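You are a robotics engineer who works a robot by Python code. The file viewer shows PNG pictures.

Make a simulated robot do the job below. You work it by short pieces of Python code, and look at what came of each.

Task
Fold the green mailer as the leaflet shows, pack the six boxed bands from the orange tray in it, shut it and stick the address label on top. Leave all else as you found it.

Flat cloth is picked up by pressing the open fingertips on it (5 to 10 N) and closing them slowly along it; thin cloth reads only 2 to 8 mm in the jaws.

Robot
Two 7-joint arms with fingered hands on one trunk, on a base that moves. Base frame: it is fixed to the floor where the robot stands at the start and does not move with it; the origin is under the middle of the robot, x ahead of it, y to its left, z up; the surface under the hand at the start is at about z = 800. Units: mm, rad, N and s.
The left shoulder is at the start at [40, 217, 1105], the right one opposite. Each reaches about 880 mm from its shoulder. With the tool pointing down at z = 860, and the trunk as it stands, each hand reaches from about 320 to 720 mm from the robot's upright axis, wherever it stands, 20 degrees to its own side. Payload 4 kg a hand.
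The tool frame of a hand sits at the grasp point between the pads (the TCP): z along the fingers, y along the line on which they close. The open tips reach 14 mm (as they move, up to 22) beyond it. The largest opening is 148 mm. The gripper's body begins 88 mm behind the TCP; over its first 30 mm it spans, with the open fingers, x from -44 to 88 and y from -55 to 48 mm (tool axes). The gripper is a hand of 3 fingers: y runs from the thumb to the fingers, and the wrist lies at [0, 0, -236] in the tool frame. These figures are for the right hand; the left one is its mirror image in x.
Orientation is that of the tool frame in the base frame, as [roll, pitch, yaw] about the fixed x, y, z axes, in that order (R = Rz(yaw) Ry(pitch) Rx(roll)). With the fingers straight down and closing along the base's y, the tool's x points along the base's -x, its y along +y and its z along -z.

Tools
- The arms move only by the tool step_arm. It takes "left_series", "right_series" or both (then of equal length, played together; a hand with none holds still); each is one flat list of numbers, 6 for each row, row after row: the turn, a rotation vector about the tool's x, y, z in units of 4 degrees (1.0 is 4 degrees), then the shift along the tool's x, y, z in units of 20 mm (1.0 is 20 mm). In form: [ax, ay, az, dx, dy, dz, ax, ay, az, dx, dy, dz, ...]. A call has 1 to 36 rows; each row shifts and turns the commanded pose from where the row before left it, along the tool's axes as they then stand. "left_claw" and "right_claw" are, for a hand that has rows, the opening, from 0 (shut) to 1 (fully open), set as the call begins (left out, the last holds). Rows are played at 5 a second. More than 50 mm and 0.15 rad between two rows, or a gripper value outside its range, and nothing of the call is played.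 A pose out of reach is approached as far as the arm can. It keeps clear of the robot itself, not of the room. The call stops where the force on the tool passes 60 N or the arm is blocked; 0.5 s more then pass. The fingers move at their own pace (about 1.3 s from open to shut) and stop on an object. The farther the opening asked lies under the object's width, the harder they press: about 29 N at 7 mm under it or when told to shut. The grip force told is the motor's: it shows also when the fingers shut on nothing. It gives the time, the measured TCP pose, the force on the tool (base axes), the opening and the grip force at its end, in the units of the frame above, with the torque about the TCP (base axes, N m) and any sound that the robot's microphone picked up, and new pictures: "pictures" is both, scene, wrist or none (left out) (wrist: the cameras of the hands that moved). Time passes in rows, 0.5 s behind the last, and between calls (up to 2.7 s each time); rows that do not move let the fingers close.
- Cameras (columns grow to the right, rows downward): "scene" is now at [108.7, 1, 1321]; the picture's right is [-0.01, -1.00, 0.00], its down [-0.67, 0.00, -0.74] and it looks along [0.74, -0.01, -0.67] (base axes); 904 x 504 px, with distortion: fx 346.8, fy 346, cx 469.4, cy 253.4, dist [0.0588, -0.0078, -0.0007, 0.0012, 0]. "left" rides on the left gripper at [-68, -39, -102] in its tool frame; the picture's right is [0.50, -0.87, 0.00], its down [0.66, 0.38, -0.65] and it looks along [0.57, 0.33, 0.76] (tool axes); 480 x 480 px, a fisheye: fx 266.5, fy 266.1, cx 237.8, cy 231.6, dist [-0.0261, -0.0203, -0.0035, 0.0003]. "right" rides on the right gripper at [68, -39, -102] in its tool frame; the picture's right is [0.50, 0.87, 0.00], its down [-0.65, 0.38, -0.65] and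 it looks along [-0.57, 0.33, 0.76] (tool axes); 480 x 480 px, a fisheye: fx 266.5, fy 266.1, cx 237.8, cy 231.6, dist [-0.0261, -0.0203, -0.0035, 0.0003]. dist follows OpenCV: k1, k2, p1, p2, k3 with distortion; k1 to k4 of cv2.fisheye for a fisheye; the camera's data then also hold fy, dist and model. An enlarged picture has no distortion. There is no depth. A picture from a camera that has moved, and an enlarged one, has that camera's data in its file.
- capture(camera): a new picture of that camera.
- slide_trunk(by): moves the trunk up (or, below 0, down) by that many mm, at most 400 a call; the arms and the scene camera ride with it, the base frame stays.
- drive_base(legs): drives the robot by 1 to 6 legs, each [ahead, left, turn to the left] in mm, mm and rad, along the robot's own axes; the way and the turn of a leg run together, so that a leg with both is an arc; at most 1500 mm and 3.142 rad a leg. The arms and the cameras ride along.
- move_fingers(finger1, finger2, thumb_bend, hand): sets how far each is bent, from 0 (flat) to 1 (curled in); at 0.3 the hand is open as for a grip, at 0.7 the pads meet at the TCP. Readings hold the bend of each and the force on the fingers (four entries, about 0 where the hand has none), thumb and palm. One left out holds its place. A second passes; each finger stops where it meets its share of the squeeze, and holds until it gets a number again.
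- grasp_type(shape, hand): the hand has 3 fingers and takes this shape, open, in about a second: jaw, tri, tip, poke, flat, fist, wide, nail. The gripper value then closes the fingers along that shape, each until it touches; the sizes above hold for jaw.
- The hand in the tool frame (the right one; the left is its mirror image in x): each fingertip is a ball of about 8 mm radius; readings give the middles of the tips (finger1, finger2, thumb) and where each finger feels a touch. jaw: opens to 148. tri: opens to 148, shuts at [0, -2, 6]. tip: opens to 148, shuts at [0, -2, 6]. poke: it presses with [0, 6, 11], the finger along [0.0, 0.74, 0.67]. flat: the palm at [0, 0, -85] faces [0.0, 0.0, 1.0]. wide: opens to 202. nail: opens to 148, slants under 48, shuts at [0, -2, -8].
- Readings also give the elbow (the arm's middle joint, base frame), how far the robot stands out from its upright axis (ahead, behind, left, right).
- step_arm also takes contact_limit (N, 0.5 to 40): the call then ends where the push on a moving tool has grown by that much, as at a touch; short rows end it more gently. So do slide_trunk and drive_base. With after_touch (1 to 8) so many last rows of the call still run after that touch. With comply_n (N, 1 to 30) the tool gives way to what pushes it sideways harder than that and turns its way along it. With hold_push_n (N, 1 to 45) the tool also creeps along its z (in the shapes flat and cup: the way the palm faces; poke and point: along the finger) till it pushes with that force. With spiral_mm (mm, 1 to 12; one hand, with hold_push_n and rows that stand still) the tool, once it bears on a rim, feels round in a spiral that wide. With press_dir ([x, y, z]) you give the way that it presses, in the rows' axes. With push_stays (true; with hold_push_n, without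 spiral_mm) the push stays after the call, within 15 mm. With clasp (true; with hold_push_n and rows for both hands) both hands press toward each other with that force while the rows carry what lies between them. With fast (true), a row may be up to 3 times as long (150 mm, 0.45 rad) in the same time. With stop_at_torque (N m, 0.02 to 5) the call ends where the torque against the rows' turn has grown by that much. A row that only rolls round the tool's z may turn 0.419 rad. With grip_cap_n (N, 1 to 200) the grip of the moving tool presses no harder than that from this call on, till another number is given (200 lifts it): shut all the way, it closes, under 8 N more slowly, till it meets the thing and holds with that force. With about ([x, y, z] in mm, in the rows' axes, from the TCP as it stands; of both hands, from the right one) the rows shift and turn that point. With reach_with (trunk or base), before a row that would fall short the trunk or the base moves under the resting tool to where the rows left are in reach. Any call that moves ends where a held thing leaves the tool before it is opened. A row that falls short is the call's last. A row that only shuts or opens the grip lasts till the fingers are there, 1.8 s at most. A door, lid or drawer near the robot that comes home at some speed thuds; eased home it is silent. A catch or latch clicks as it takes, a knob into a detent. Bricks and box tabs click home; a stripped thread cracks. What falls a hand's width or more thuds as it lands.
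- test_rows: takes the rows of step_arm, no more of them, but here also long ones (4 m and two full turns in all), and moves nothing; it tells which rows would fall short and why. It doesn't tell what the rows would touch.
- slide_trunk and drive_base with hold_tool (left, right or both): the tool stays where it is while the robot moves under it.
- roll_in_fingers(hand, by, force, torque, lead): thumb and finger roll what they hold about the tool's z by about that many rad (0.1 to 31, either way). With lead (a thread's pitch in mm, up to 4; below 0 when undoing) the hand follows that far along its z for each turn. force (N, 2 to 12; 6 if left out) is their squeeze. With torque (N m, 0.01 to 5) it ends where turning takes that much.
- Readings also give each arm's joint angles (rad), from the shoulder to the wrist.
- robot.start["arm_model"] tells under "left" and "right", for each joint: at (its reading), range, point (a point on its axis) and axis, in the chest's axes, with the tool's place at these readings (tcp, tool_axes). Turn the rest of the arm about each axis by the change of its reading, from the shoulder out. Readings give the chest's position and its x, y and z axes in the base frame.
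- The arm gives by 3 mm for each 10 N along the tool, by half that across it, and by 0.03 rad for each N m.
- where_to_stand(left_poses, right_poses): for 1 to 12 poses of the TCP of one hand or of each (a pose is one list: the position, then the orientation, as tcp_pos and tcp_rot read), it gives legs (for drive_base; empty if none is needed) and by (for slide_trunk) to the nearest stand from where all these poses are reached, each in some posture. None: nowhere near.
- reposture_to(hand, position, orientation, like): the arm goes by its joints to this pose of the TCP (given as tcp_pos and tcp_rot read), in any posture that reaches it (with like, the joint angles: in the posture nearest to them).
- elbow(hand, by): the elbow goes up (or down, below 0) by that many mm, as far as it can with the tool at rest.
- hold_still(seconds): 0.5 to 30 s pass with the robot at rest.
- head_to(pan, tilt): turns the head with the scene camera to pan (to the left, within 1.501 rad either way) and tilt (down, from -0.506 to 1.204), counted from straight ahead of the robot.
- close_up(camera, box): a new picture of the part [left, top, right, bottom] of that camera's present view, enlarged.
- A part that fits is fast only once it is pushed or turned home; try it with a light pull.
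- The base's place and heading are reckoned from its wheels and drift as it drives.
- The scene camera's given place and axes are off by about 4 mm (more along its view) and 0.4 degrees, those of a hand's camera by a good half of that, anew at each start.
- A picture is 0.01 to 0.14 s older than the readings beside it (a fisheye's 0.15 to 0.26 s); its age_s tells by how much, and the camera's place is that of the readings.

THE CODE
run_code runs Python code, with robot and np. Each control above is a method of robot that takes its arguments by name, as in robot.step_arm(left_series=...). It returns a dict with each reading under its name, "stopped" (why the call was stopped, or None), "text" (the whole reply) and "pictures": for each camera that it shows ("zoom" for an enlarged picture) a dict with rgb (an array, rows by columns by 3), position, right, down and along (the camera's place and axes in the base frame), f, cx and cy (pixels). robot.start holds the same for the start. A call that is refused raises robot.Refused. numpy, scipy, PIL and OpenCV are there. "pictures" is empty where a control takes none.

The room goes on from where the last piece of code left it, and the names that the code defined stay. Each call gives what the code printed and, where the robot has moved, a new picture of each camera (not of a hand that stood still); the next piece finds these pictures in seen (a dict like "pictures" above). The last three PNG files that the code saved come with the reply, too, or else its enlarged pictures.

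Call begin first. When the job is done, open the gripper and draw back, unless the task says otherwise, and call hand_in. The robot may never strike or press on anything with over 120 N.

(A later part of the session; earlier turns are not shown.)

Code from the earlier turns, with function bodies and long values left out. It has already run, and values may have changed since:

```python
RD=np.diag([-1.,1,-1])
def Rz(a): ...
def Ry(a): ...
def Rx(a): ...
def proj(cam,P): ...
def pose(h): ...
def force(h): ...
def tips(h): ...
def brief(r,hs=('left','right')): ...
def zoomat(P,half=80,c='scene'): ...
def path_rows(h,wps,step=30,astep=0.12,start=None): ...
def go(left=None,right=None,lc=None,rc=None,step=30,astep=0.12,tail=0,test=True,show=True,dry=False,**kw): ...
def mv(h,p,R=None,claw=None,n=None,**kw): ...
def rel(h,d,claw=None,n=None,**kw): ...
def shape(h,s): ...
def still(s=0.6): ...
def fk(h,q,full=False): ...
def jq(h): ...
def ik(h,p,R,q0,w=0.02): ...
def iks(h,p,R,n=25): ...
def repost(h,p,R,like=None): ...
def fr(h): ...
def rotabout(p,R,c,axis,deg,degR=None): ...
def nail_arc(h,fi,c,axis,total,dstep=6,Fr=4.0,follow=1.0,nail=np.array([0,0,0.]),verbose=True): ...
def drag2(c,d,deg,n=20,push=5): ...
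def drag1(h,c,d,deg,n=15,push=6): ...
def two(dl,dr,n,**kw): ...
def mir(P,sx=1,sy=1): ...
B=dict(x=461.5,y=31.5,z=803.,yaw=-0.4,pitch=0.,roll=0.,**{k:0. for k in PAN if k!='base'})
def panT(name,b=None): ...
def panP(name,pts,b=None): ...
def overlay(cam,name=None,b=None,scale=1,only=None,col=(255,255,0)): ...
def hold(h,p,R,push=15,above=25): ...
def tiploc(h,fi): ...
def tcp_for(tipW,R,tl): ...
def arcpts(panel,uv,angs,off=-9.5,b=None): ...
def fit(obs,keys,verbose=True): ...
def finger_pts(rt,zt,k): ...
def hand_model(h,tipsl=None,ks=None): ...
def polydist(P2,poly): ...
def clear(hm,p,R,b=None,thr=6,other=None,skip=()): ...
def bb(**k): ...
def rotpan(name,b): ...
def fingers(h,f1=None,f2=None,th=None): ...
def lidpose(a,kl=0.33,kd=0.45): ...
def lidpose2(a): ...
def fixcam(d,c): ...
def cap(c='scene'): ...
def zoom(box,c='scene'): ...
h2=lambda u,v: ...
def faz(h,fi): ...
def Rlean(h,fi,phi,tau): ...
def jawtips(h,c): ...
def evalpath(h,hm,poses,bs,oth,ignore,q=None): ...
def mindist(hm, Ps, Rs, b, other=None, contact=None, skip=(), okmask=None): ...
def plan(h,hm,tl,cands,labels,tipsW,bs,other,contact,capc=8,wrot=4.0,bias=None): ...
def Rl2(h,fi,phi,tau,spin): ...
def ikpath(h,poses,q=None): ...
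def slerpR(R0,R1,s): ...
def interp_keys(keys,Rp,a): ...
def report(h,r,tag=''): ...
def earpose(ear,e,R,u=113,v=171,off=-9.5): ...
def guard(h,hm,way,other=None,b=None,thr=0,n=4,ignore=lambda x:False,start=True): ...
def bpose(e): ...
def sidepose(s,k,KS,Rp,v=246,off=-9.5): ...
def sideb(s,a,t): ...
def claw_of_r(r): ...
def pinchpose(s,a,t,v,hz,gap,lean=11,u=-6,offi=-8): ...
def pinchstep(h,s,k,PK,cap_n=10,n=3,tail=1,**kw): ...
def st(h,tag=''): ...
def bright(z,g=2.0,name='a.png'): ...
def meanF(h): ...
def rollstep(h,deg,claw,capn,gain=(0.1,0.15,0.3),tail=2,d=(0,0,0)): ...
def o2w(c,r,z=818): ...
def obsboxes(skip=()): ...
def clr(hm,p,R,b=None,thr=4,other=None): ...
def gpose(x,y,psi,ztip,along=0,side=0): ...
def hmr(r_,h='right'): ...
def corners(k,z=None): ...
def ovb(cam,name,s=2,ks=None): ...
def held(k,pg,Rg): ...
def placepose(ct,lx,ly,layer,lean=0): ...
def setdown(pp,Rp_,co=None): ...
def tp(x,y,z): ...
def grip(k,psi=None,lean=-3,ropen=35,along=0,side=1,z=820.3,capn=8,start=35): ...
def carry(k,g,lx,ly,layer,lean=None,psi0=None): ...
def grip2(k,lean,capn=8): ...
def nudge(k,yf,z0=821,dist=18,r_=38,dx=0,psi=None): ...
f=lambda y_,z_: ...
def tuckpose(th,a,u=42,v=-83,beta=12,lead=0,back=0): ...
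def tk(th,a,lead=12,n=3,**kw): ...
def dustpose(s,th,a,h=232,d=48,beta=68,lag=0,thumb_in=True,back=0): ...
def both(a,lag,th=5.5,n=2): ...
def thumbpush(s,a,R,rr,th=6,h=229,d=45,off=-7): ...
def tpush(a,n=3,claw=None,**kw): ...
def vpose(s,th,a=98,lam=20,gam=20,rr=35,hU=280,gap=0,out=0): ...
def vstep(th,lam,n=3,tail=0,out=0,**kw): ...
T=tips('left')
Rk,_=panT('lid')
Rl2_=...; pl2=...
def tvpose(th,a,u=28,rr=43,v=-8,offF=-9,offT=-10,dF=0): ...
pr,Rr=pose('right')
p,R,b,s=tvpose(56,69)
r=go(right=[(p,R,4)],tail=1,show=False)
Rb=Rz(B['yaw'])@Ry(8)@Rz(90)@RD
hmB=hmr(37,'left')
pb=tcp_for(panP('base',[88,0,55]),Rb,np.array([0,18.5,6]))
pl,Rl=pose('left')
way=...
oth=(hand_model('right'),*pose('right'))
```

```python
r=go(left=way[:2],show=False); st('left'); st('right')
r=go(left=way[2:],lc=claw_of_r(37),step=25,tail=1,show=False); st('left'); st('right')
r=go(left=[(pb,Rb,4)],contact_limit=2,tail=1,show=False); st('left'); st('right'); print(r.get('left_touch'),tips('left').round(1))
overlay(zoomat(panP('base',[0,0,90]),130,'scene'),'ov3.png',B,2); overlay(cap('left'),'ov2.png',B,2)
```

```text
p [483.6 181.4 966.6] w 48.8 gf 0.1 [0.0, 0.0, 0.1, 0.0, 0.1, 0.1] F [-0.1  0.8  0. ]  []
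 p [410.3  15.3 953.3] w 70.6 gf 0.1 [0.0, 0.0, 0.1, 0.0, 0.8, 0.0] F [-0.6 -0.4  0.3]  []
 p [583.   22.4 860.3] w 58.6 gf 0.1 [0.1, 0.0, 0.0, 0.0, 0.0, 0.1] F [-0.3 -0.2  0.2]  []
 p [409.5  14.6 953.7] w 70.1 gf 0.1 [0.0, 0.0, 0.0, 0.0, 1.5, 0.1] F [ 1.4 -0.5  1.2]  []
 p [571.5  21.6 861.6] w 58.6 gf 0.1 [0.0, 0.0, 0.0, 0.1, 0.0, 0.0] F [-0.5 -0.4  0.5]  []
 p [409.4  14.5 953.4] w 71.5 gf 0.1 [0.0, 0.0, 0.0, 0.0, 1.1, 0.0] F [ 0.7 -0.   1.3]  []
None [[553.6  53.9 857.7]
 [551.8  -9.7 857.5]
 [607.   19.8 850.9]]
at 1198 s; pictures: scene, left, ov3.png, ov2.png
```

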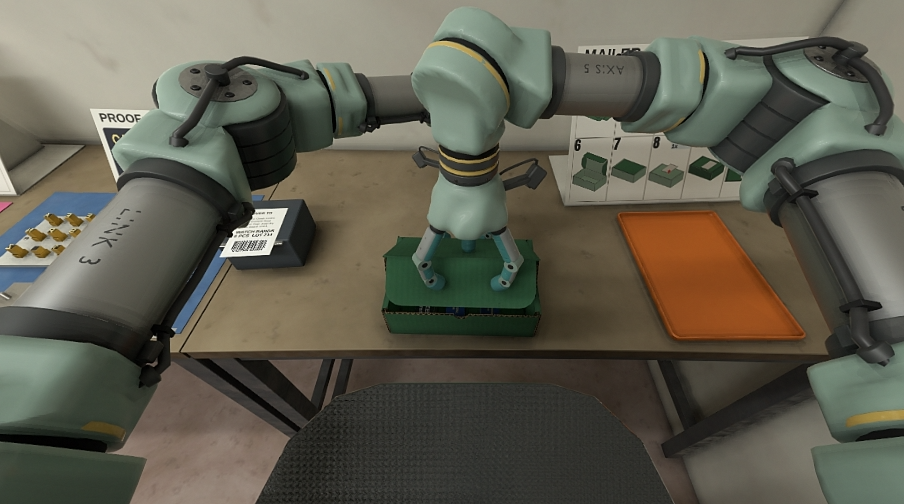

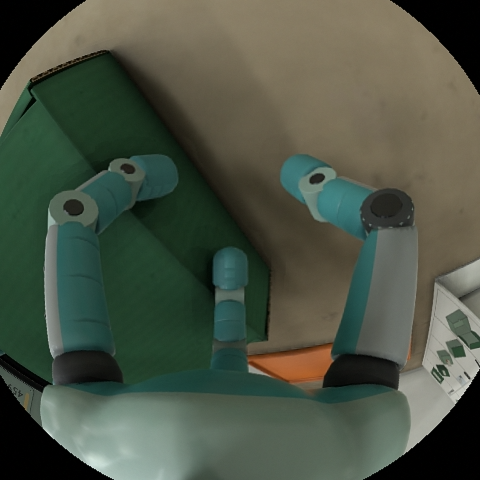

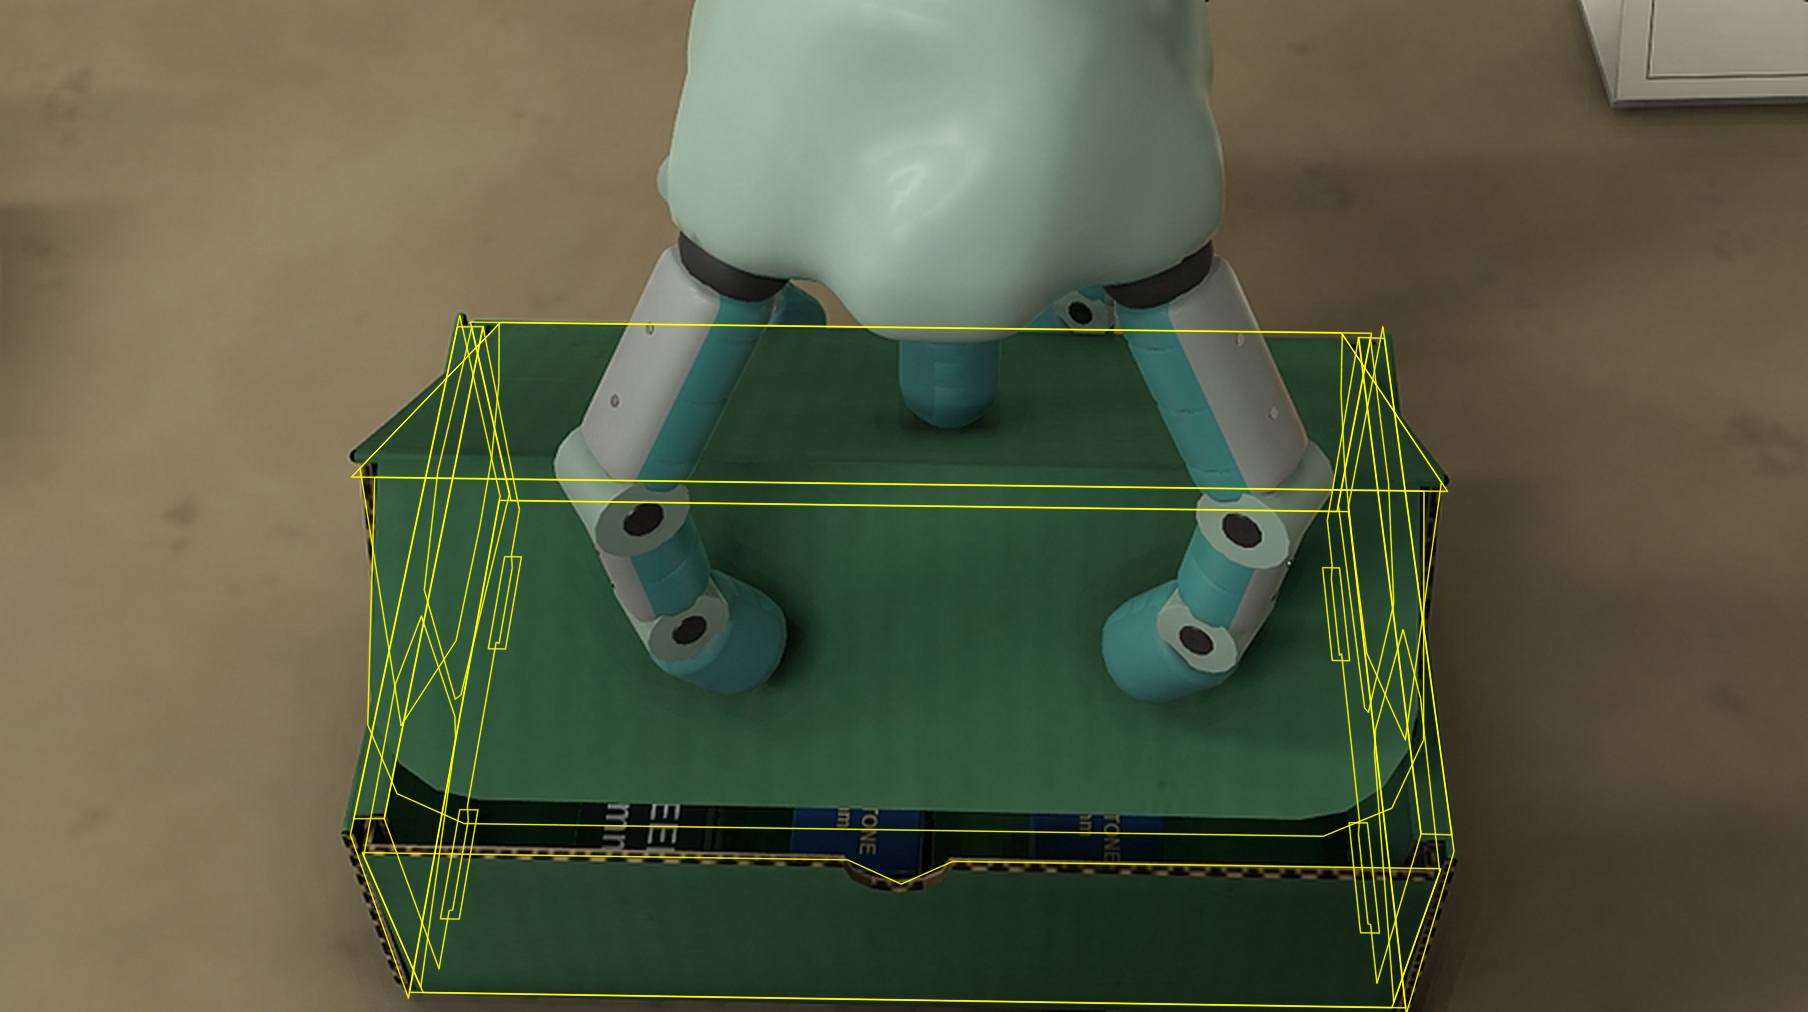

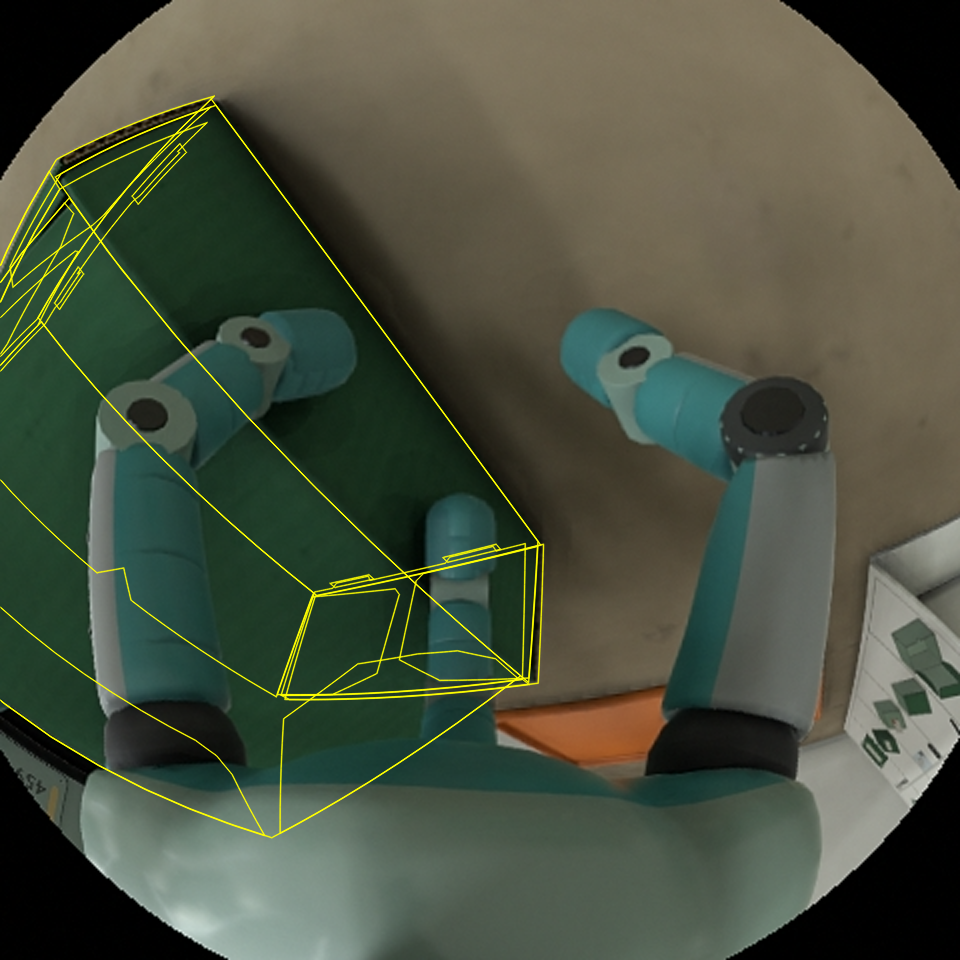

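```python
def tv(th,a,n=2,tail=0,**kw):
    p,R,b,s=tvpose(th,a,offT=-8,offF=-8,**kw)
    r=go(right=[(p,R,n)],tail=tail,show=False); st('right','th %d a %d'%(th,a)); print('      left F',force('left').round(1),r['left_finger forces']); return r,b
for th,a in [(55,80),(55.5,92),(57,106)]:
    r,b=tv(th,a,n=3)
    if np.linalg.norm(force('right'))>12: break
print(r.get('right_touch'))
overlay(zoomat(panP('base',[0,0,90]),130,'scene'),'ov3.png',b,2); overlay(cap('right'),'ov2.png',b,2)
```

```text
th 55 a 80 p [413.   14.7 949.5] w 71.0 gf 0.1 [1.4, 0.2, 0.1, 0.0, 0.6, 0.1] F [-0.5 -0.5  2.1]  []
      left F [ 0.2  0.3 -0.1] [0.1, 0.0, 0.1, 0.0, 0.0, 0.0]
th 55 a 92 p [416.3  16.6 944.7] w 71.8 gf 0.1 [2.5, 0.3, 0.0, 0.0, 0.2, 0.1] F [-2.2 -0.2  2.3]  []
      left F [ 0.1 -0.4  0. ] [0.1, 0.0, 0.0, 0.1, 0.1, 0.1]
th 57 a 106 p [419.2  15.6 937.9] w 71.4 gf 0.0 [3.8, 0.4, 0.0, 0.1, 0.0, 0.0] F [-4.1 -1.8  2.7]  []
      left F [-0.6 -0.2 -0.5] [0.0, 0.0, 0.0, 0.0, 0.0, 0.1]
[[40.8, 18.6, 14.0], [-38.0, 15.2, 7.5], None]
at 1201 s; pictures: scene, right, ov3.png, ov2.png
```

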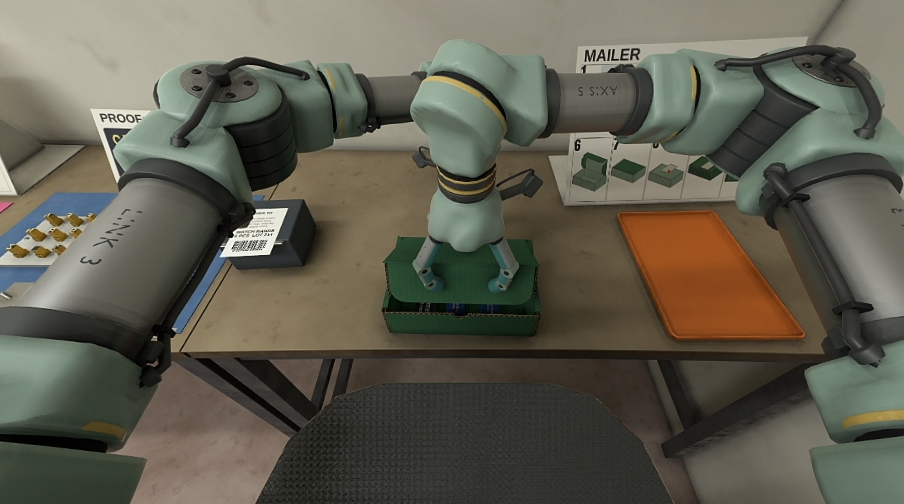

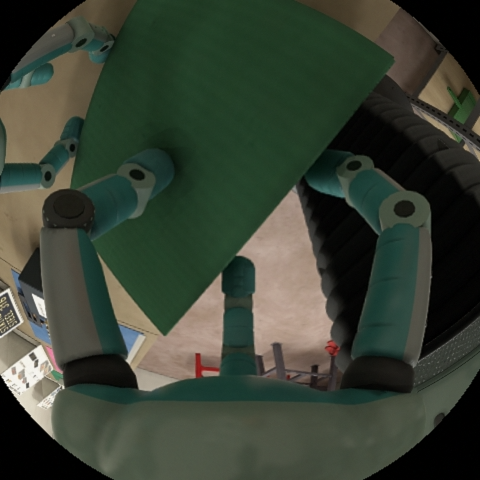

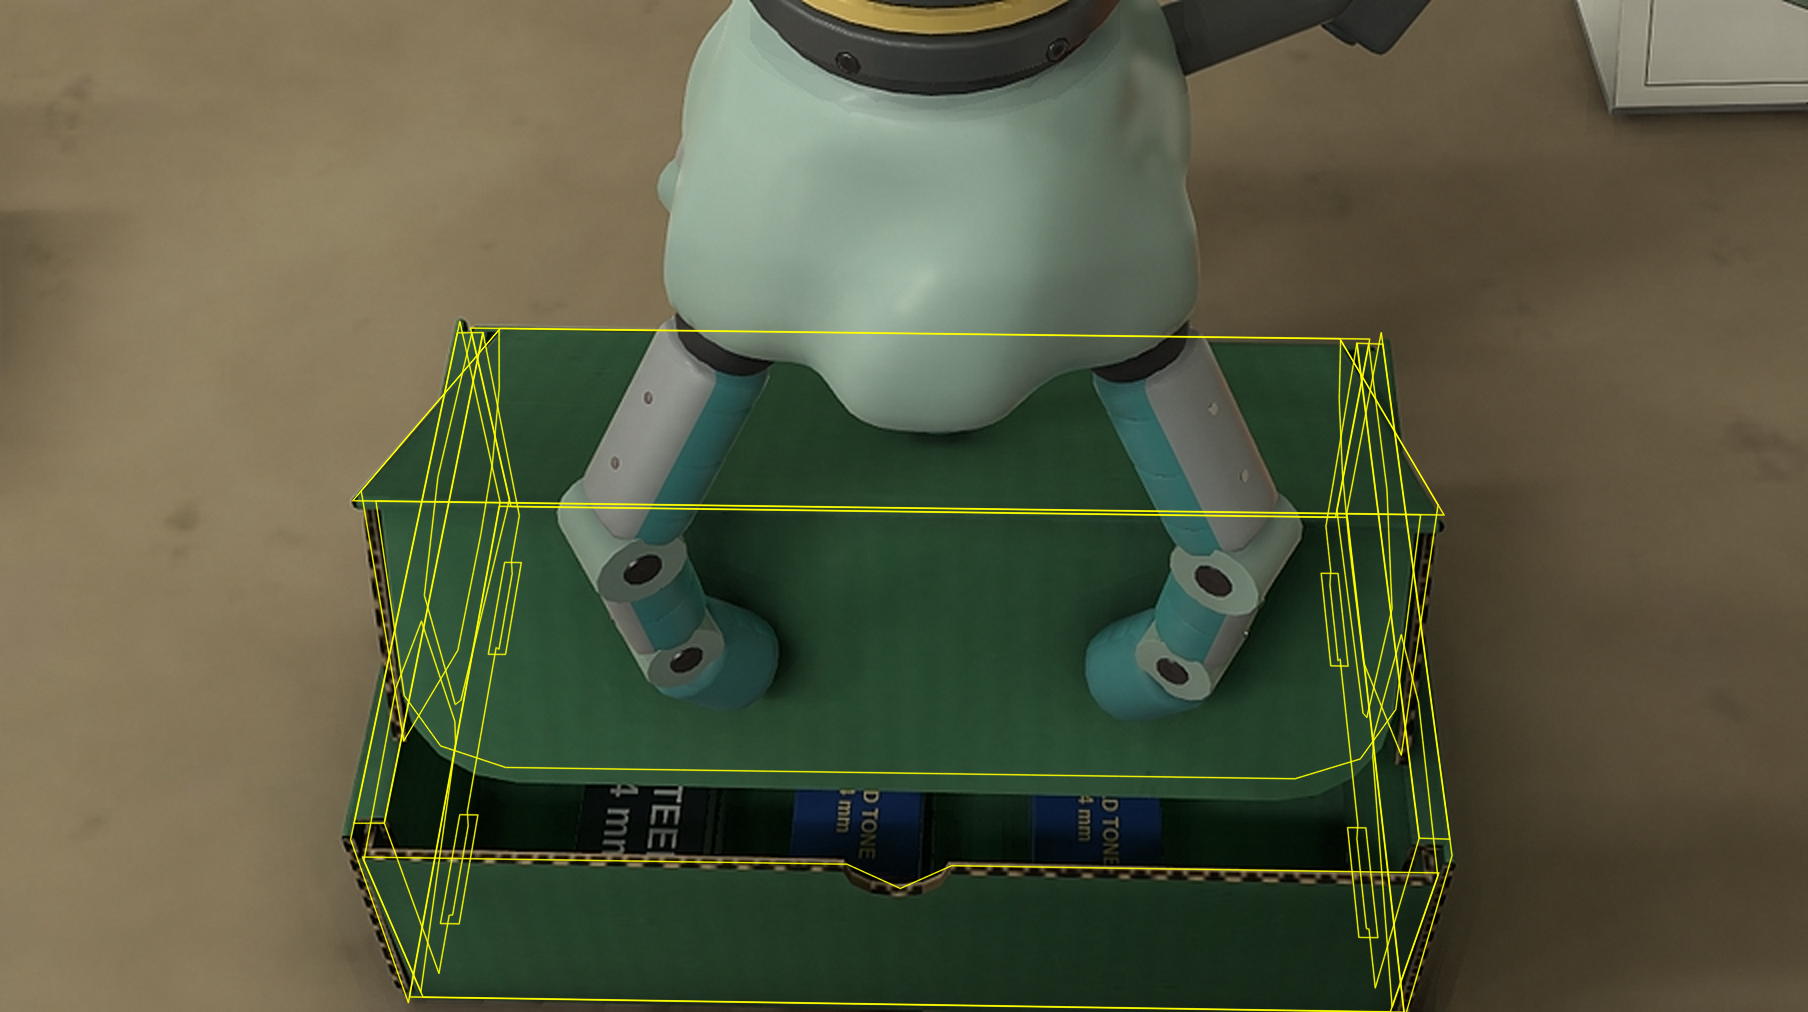

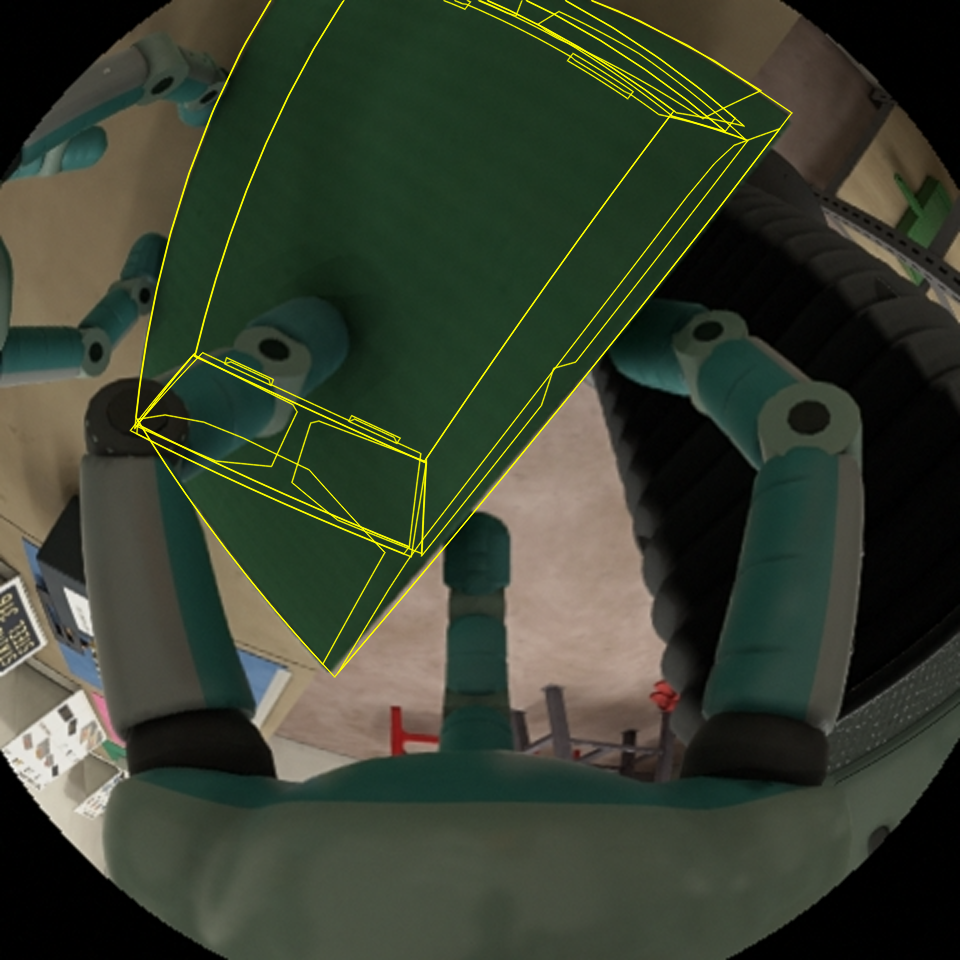

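```python
z=zoomat(panP('base',[0,0,90]),130,'scene')
B0=dict(B); B.update(lid=57,tuck=100)
fit([('tuck',[356.5,0,-2],z,(452,397.5)),('lid',[292.5,104.5,-1],z,(177,252)),('lid',[292.5,-104.5,-1],z,(721.5,262.5)),('front',[-146,0,0],z,(450,432)) ][:3],['lid','tuck'])
H=panP('lid',[146.5,0,0]); tip=panP('tuck',[356.5,0,-2]); E=panP('front',[-146,30,0])
print('tip radius',np.linalg.norm(tip-H),'tip above wall',tip[2]-E[2],'wall dist',H[0]-E[0], proj(z,E))
```

```text
{'lid': 57.0, 'tuck': 101.2} res [-1.4 -0.1  0.7  0.7 -1.2 -0.7]
tip radius 149.57866073492417 tip above wall 19.00863884960711 wall dist 152.86311375156333 [[377.75 430.94]]
at 1201 s; pictures: 1381_zoom.png
```

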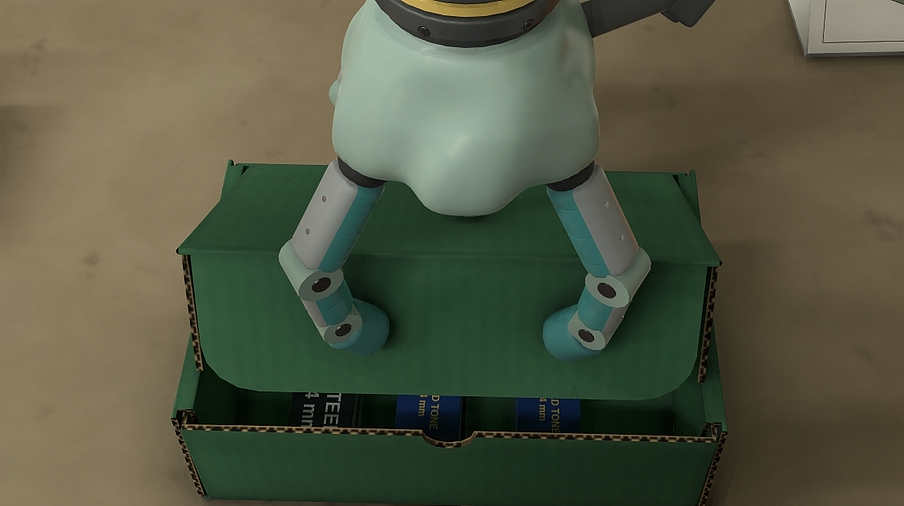

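```python
r,b=tv(60,106,n=2,dF=-1.5)
r,b=tv(64,106,n=2,dF=-1.5)
z=zoomat(panP('base',[0,0,90]),130,'scene')
if np.linalg.norm(force('right'))<9:
    r,b=tv(68,105,n=2,dF=-1.0)
    z=zoomat(panP('base',[0,0,90]),130,'scene')
```

```text
th 60 a 106 p [419.5  17.1 929. ] w 71.2 gf 0.0 [3.6, 1.0, 0.0, 0.1, 0.1, 0.0] F [-3.2 -0.9  2.7]  []
      left F [0.4 0.3 0.7] [0.0, 0.4, 0.1, 0.0, 0.0, 0.0]
th 64 a 106 p [416.3  15.7 921.3] w 70.8 gf 0.0 [3.9, 0.7, 0.1, 0.1, 0.4, 0.1] F [-3.   0.6  3.5]  []
      left F [1.2 0.3 0.2] [0.0, 1.4, 0.0, 0.0, 0.0, 0.1]
th 68 a 105 p [411.7  16.3 913. ] w 70.5 gf 0.1 [2.5, 0.5, 0.0, 0.0, 1.3, 0.0] F [-2.7  0.6  2.7]  []
      left F [ 0.9 -0.2  0.3] [0.1, 1.0, 0.1, 0.0, 0.0, 0.1]
at 1204 s; pictures: scene, right, 1387_zoom.png, 1391_zoom.png
```

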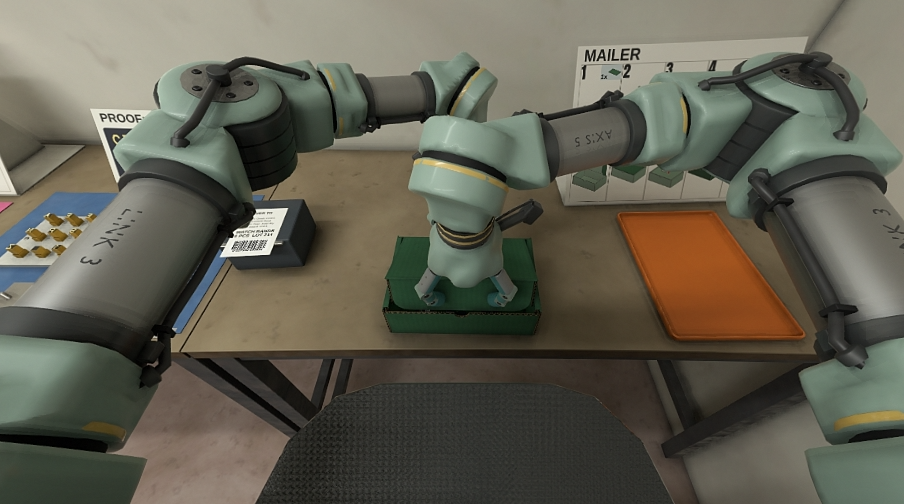

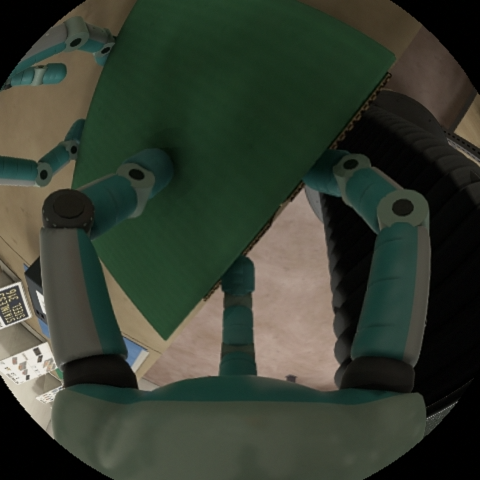

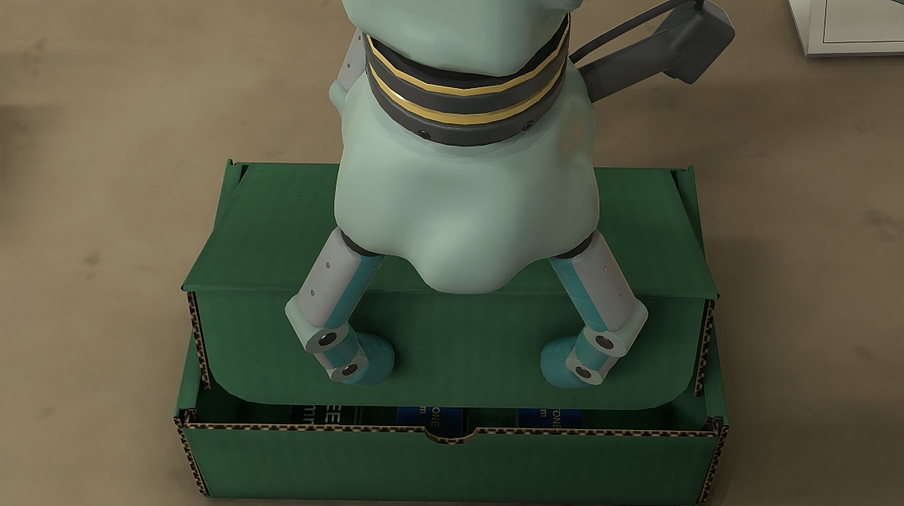

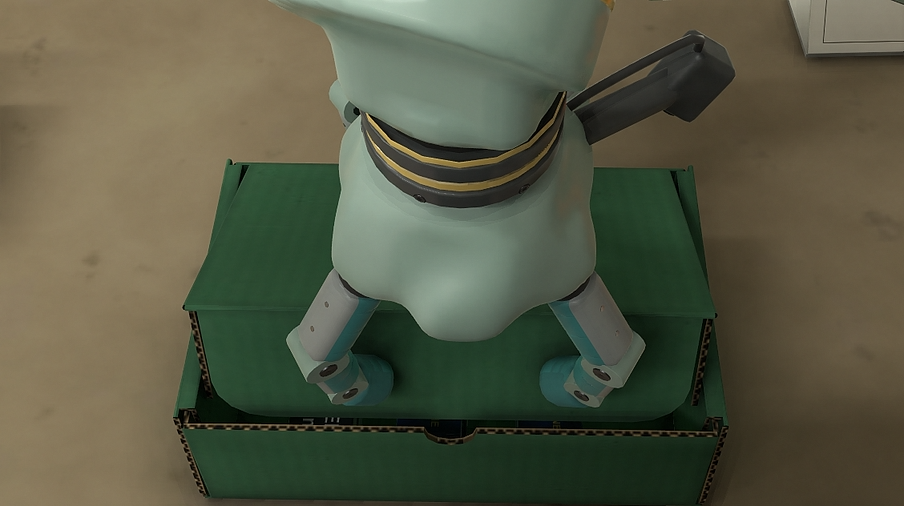

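```python
r,b=tv(73,103,n=2,dF=-0.5,u=25)
def lidpush(th,lean,s=49,v=-8,rr=43,off=-9):
    b=bb(lid=th-(B['back']-90),tuck=92); R=Rz(B['yaw'])@Ry(-lean)@Rz(90)@RD
    return tcp_for(panP('lid',[292.5-s,v,off],b),R,np.array([0,-rr,6.])),R,b
print(pose('right')[1][:,2], lidpush(73,17)[1][:,2], lidpush(73,17)[0]-pose('right')[0])
wp=[(*lidpush(74,8,off=-8)[:2],2),(*lidpush(77,-3)[:2],2),(*lidpush(82,-7)[:2],2)]
r=go(right=wp,show=False,contact_limit=8); st('right','82'); st('left')
z=zoomat(panP('base',[0,0,90]),130,'scene')
if not r['stopped']:
    r=go(right=[(*lidpush(89,-7)[:2],4)],show=False,contact_limit=6,tail=1); st('right','89'); st('left')
    z=zoomat(panP('base',[0,0,90]),130,'scene')
```

```text
th 73 a 103 p [408.9  16.2 903.8] w 72.9 gf 0.1 [1.8, 0.4, 0.1, 0.0, 3.3, 0.0] F [-0.5 -0.2  3.3]  []
      left F [1.  0.4 0.2] [0.0, 1.0, 0.1, 0.1, 0.0, 0.1]
[ 0.26 -0.01 -0.97] [ 0.29 -0.   -0.96] [-4.52 -0.03  1.12]
82 p [401.9  15.4 910. ] w 69.5 gf 0.1 [0.0, 0.1, 0.0, 0.0, 3.1, 0.1] F [ 1.3 -0.1  3.6]  []
 p [571.6  21.6 861.4] w 58.5 gf 0.0 [0.0, 0.3, 0.0, 0.1, 0.0, 0.0] F [0.5 0.2 0.2]  []
89 p [397.5  16.7 894.9] w 70.2 gf 0.0 [0.0, 0.0, 0.1, 0.0, 2.6, 0.0] F [ 0.2 -1.3  2.4]  []
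 p [571.4  21.4 861.4] w 58.1 gf 0.0 [0.0, 0.4, 0.0, 0.1, 0.0, 0.0] F [0.1 0.5 0.5]  []
at 1208 s; pictures: scene, right, 1398_zoom.png, 1402_zoom.png
```

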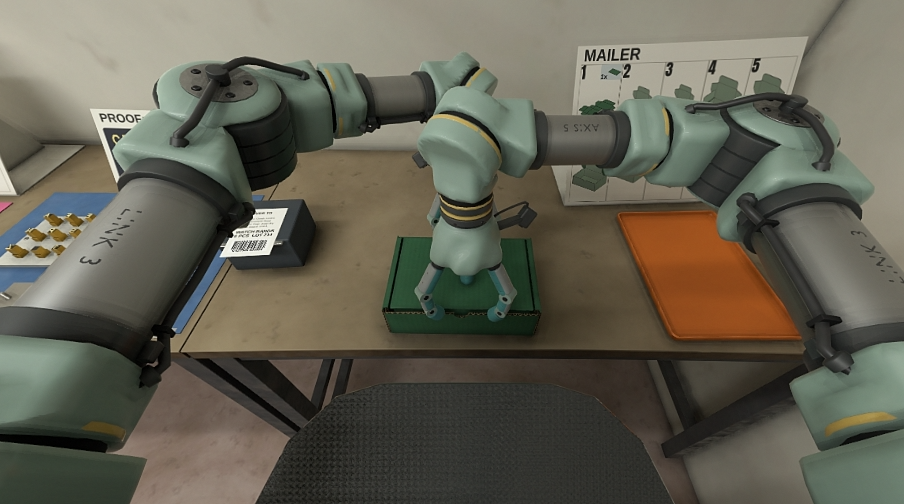

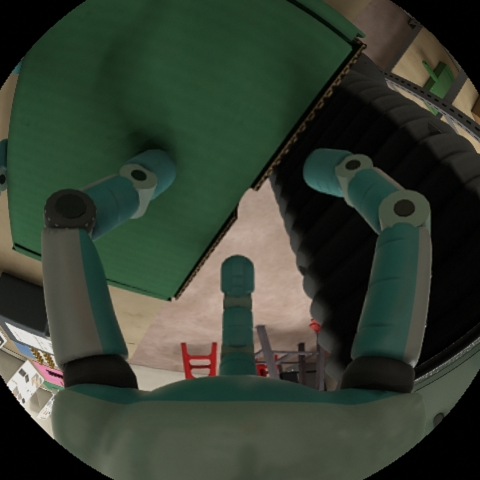

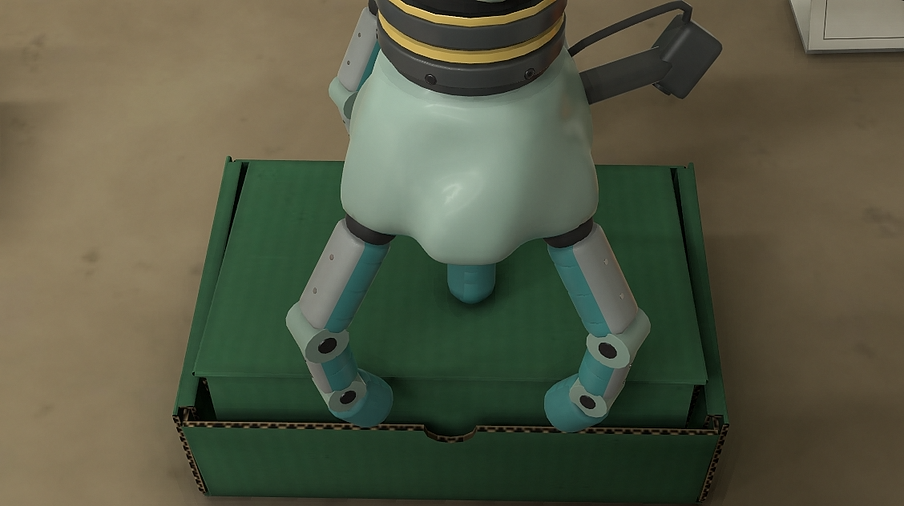

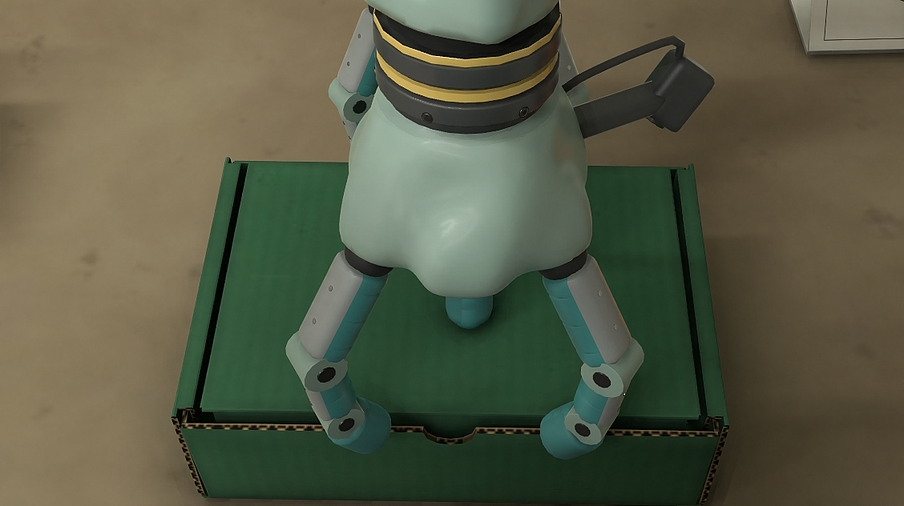

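```python
for th in (91,92.5,94):
    r=go(right=[(*lidpush(th,-7)[:2],2)],show=False,contact_limit=4,tail=2); st('right','th %.1f'%th); print('   thumb',(tips('right')[2]-[B['x'],B['y'],B['z']]).round(1))
    if r['stopped'] or r['right_finger forces'][4]>4.5: break
z=zoomat(panP('base',[0,0,70]),110,'scene')
for i in range(4):
    still(8); st('right','hold')
```

```text
th 91.0 p [398.2  16.4 895. ] w 70.7 gf 0.0 [0.1, 0.1, 0.0, 0.0, 2.5, 0.1] F [-0.8  0.1  2.5]  []
   thumb [-24.2  -7.7  80.9]
th 92.5 p [397.1  16.  891.1] w 71.0 gf 0.0 [0.0, 0.1, 0.0, 0.1, 5.3, 0.0] F [-0.6  0.8  5. ]  []
   thumb [-25.3  -7.9  76.8]
hold p [396.8  16.  891. ] w 71.7 gf 0.2 [0.1, 0.1, 0.1, 0.0, 5.9, 0.0] F [-1.5  0.4  6.1]  []
hold p [397.1  16.  891.1] w 71.1 gf 0.0 [0.0, 0.0, 0.0, 0.1, 6.2, 0.0] F [-1.   0.2  6. ]  []
hold p [397.1  16.  891. ] w 71.0 gf 0.0 [0.0, 0.0, 0.1, 0.0, 5.8, 0.0] F [-0.8  0.2  6. ]  []
hold p [397.1  16.  890.9] w 71.5 gf 0.1 [0.0, 0.1, 0.1, 0.1, 5.7, 0.1] F [-0.9  0.1  5.9]  []
at 1242 s; pictures: scene, right, 1409_zoom.png
```

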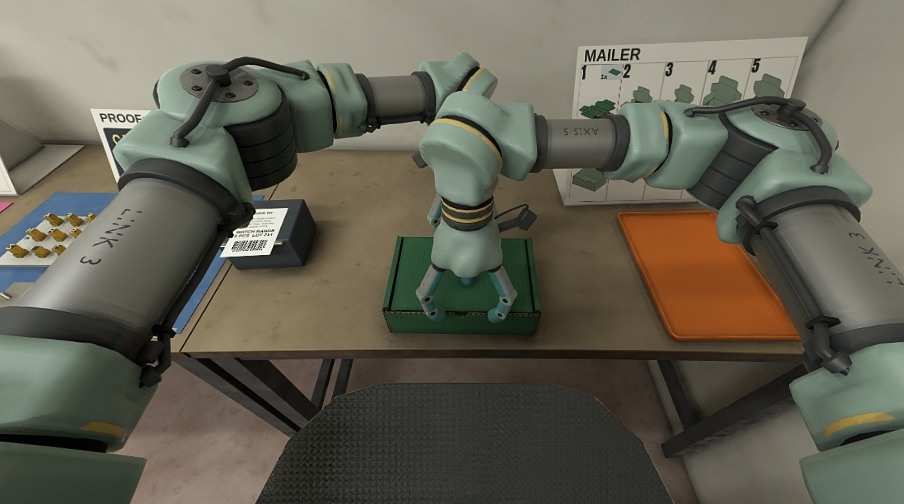

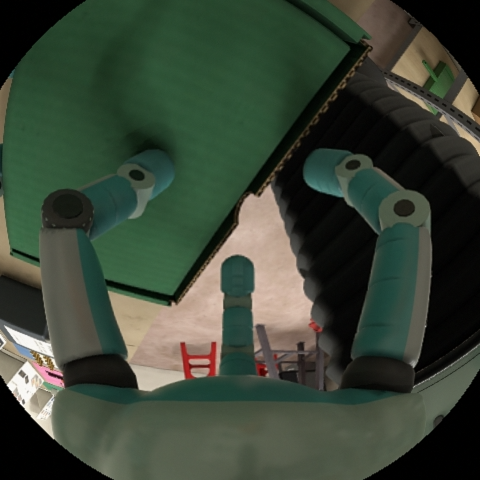

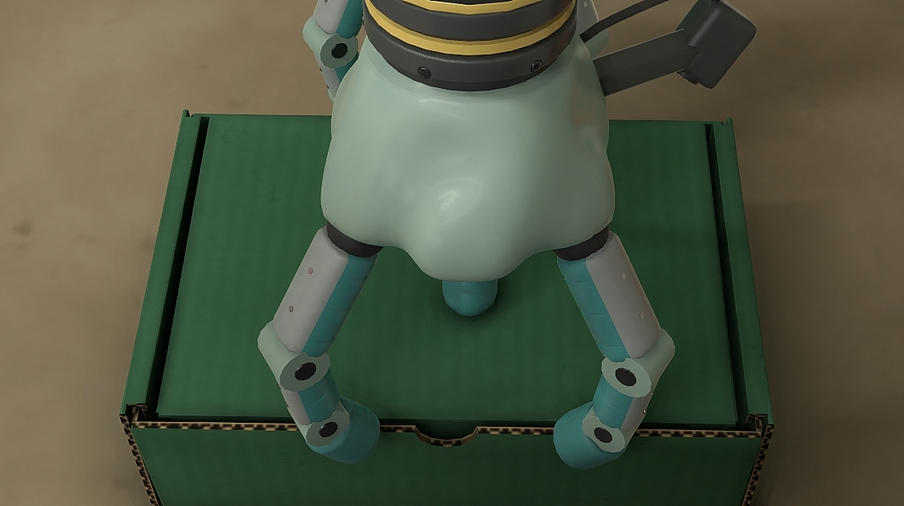

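```python
still(30); still(30); st('right','hold')
pc,Rc=pose('right')
for dz in (1.5,3,4.5,6,9,14):
    r=go(right=[(pc+[0,0,dz],Rc,1)],tail=3,show=False); print(dz,r['right_finger forces'][4],(tips('right')[2]-[B['x'],B['y'],B['z']]).round(1))
z1=zoomat(panP('base',[0,0,70]),110,'scene')
r=go(right=[(pc+[0,0,50],Rc)],show=False)
still(20)
z2=zoomat(panP('base',[0,0,70]),110,'scene')
```

```text
hold p [397.3  16.  891.1] w 70.8 gf 0.1 [0.0, 0.1, 0.1, 0.0, 6.1, 0.0] F [-0.6  0.1  6. ]  []
1.5 4.3 [-25.5  -8.   76.4]
3 0.0 [-24.6  -6.9  78.2]
4.5 0.0 [-26.1  -9.   80.8]
6 0.0 [-25.7  -7.1  83.4]
9 0.0 [-25.1  -8.7  84.5]
14 0.0 [-25.5  -8.2  89.7]
at 1329 s; pictures: scene, right, 1430_zoom.png, 1435_zoom.png
```

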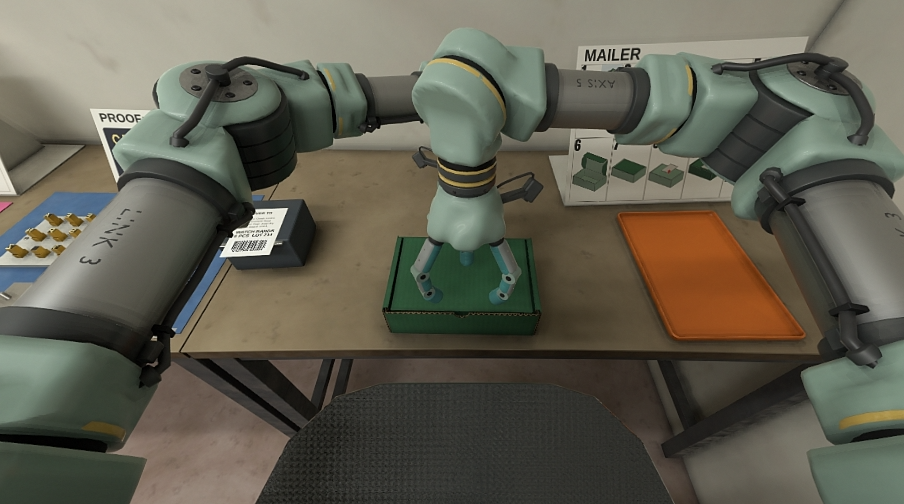

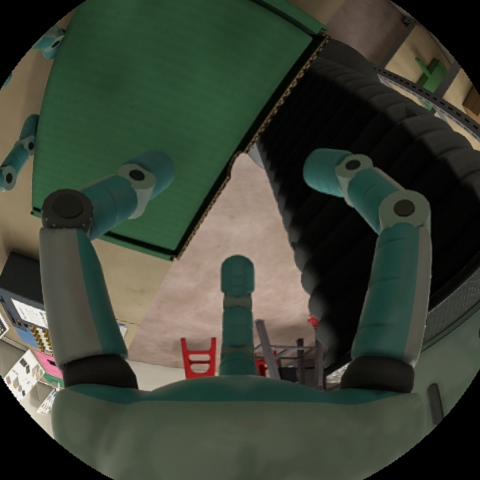

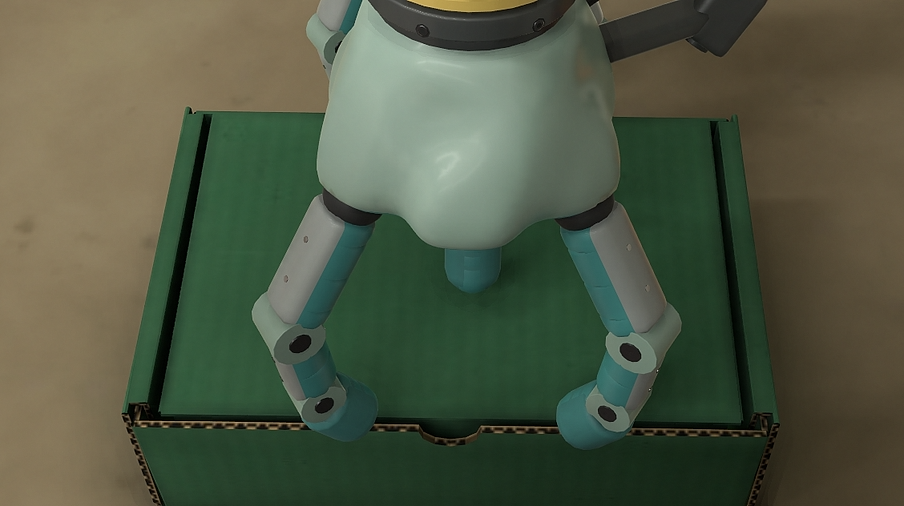

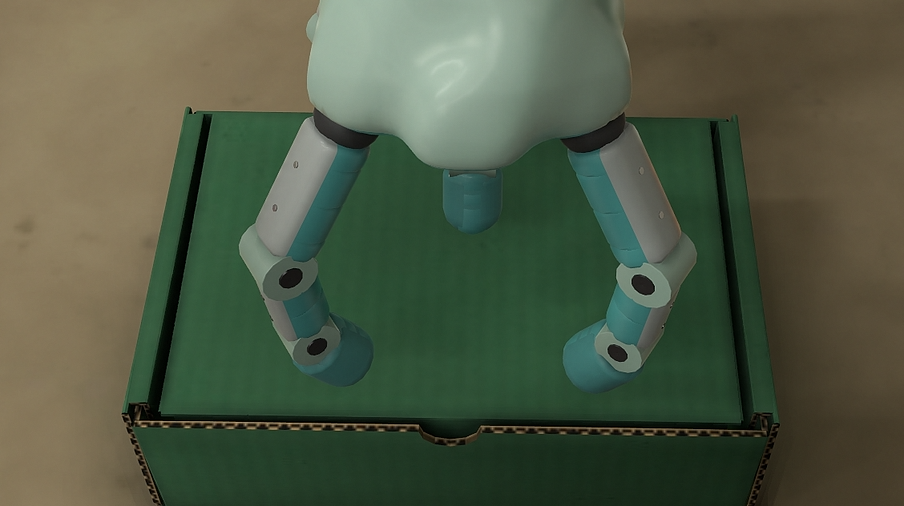

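```python
B.update(lid=90.5,tuck=88,x=465.0,yaw=-0.8)
Rf=Rz(B['yaw'])@Ry(-24)@Rz(90)@RD; tlF=np.array([0,21.5,6.])
fp=lambda x,z: tcp_for(panP('base',[x,0,z]),Rf,tlF)
print(clr(hmr(43),fp(-88,61),Rf,thr=8))
r=go(right=[(fp(-100,95),Rf),(fp(-99,61),Rf)],step=15,tail=1,show=False); st('right')
for x in (-90,-87,-85,-83.5,-82,-80.5,-79):
    r=go(right=[(fp(x,61),Rf,1)],tail=2,show=False); st('right','x %.1f'%x); print('     left',r['left_finger forces'], (tips('right')[:2].mean(0)-[B['x'],B['y'],B['z']]).round(1))
    if sum(r['right_finger forces'][:2])>2.5: break
z1=zoomat(panP('base',[0,0,70]),110,'scene')
```

```text
[('front', 'f1d', -2), ('front', 'f0d', -2), ('tuck', 'f1d', 5), ('tuck', 'f0d', 5), ('lid', 'f2d', 7)]
 p [382.   23.9 878.1] w 71.0 gf 0.1 [0.0, 0.0, 0.0, 0.0, 0.0, 0.0] F [ 0.4  0.1 -0.1]  []
x -90.0 p [392.   24.9 879.3] w 71.0 gf 0.1 [0.0, 0.0, 0.0, 0.0, 0.0, 0.0] F [ 0.7  0.1 -0.4]  []
     left [0.0, 0.1, 0.0, 0.0, 0.0, 0.1] [-90.1   2.1  62.2]
x -87.0 p [395.5  24.2 877. ] w 71.1 gf 0.1 [0.2, 0.4, 0.0, 0.1, 0.0, 0.0] F [ 0.1 -0.1  0.3]  []
     left [0.0, 0.0, 0.0, 0.0, 0.0, 0.0] [-87.5   1.3  59.9]
x -85.0 p [396.8  24.1 877.7] w 71.0 gf 0.1 [1.0, 1.0, 0.0, 0.1, 0.0, 0.1] F [-1.5 -0.1  0.3]  []
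     left [0.0, 0.2, 0.1, 0.0, 0.0, 0.1] [-86.1   1.1  60.2]
x -83.5 p [398.3  24.4 877.5] w 71.8 gf 0.1 [1.7, 1.3, 0.0, 0.0, 0.0, 0.0] F [-3.4 -0.1 -0. ]  []
     left [0.1, 0.5, 0.2, 0.1, 0.0, 0.0] [-84.9   1.6  60.2]
at 1334 s; pictures: scene, right, 1448_zoom.png
```

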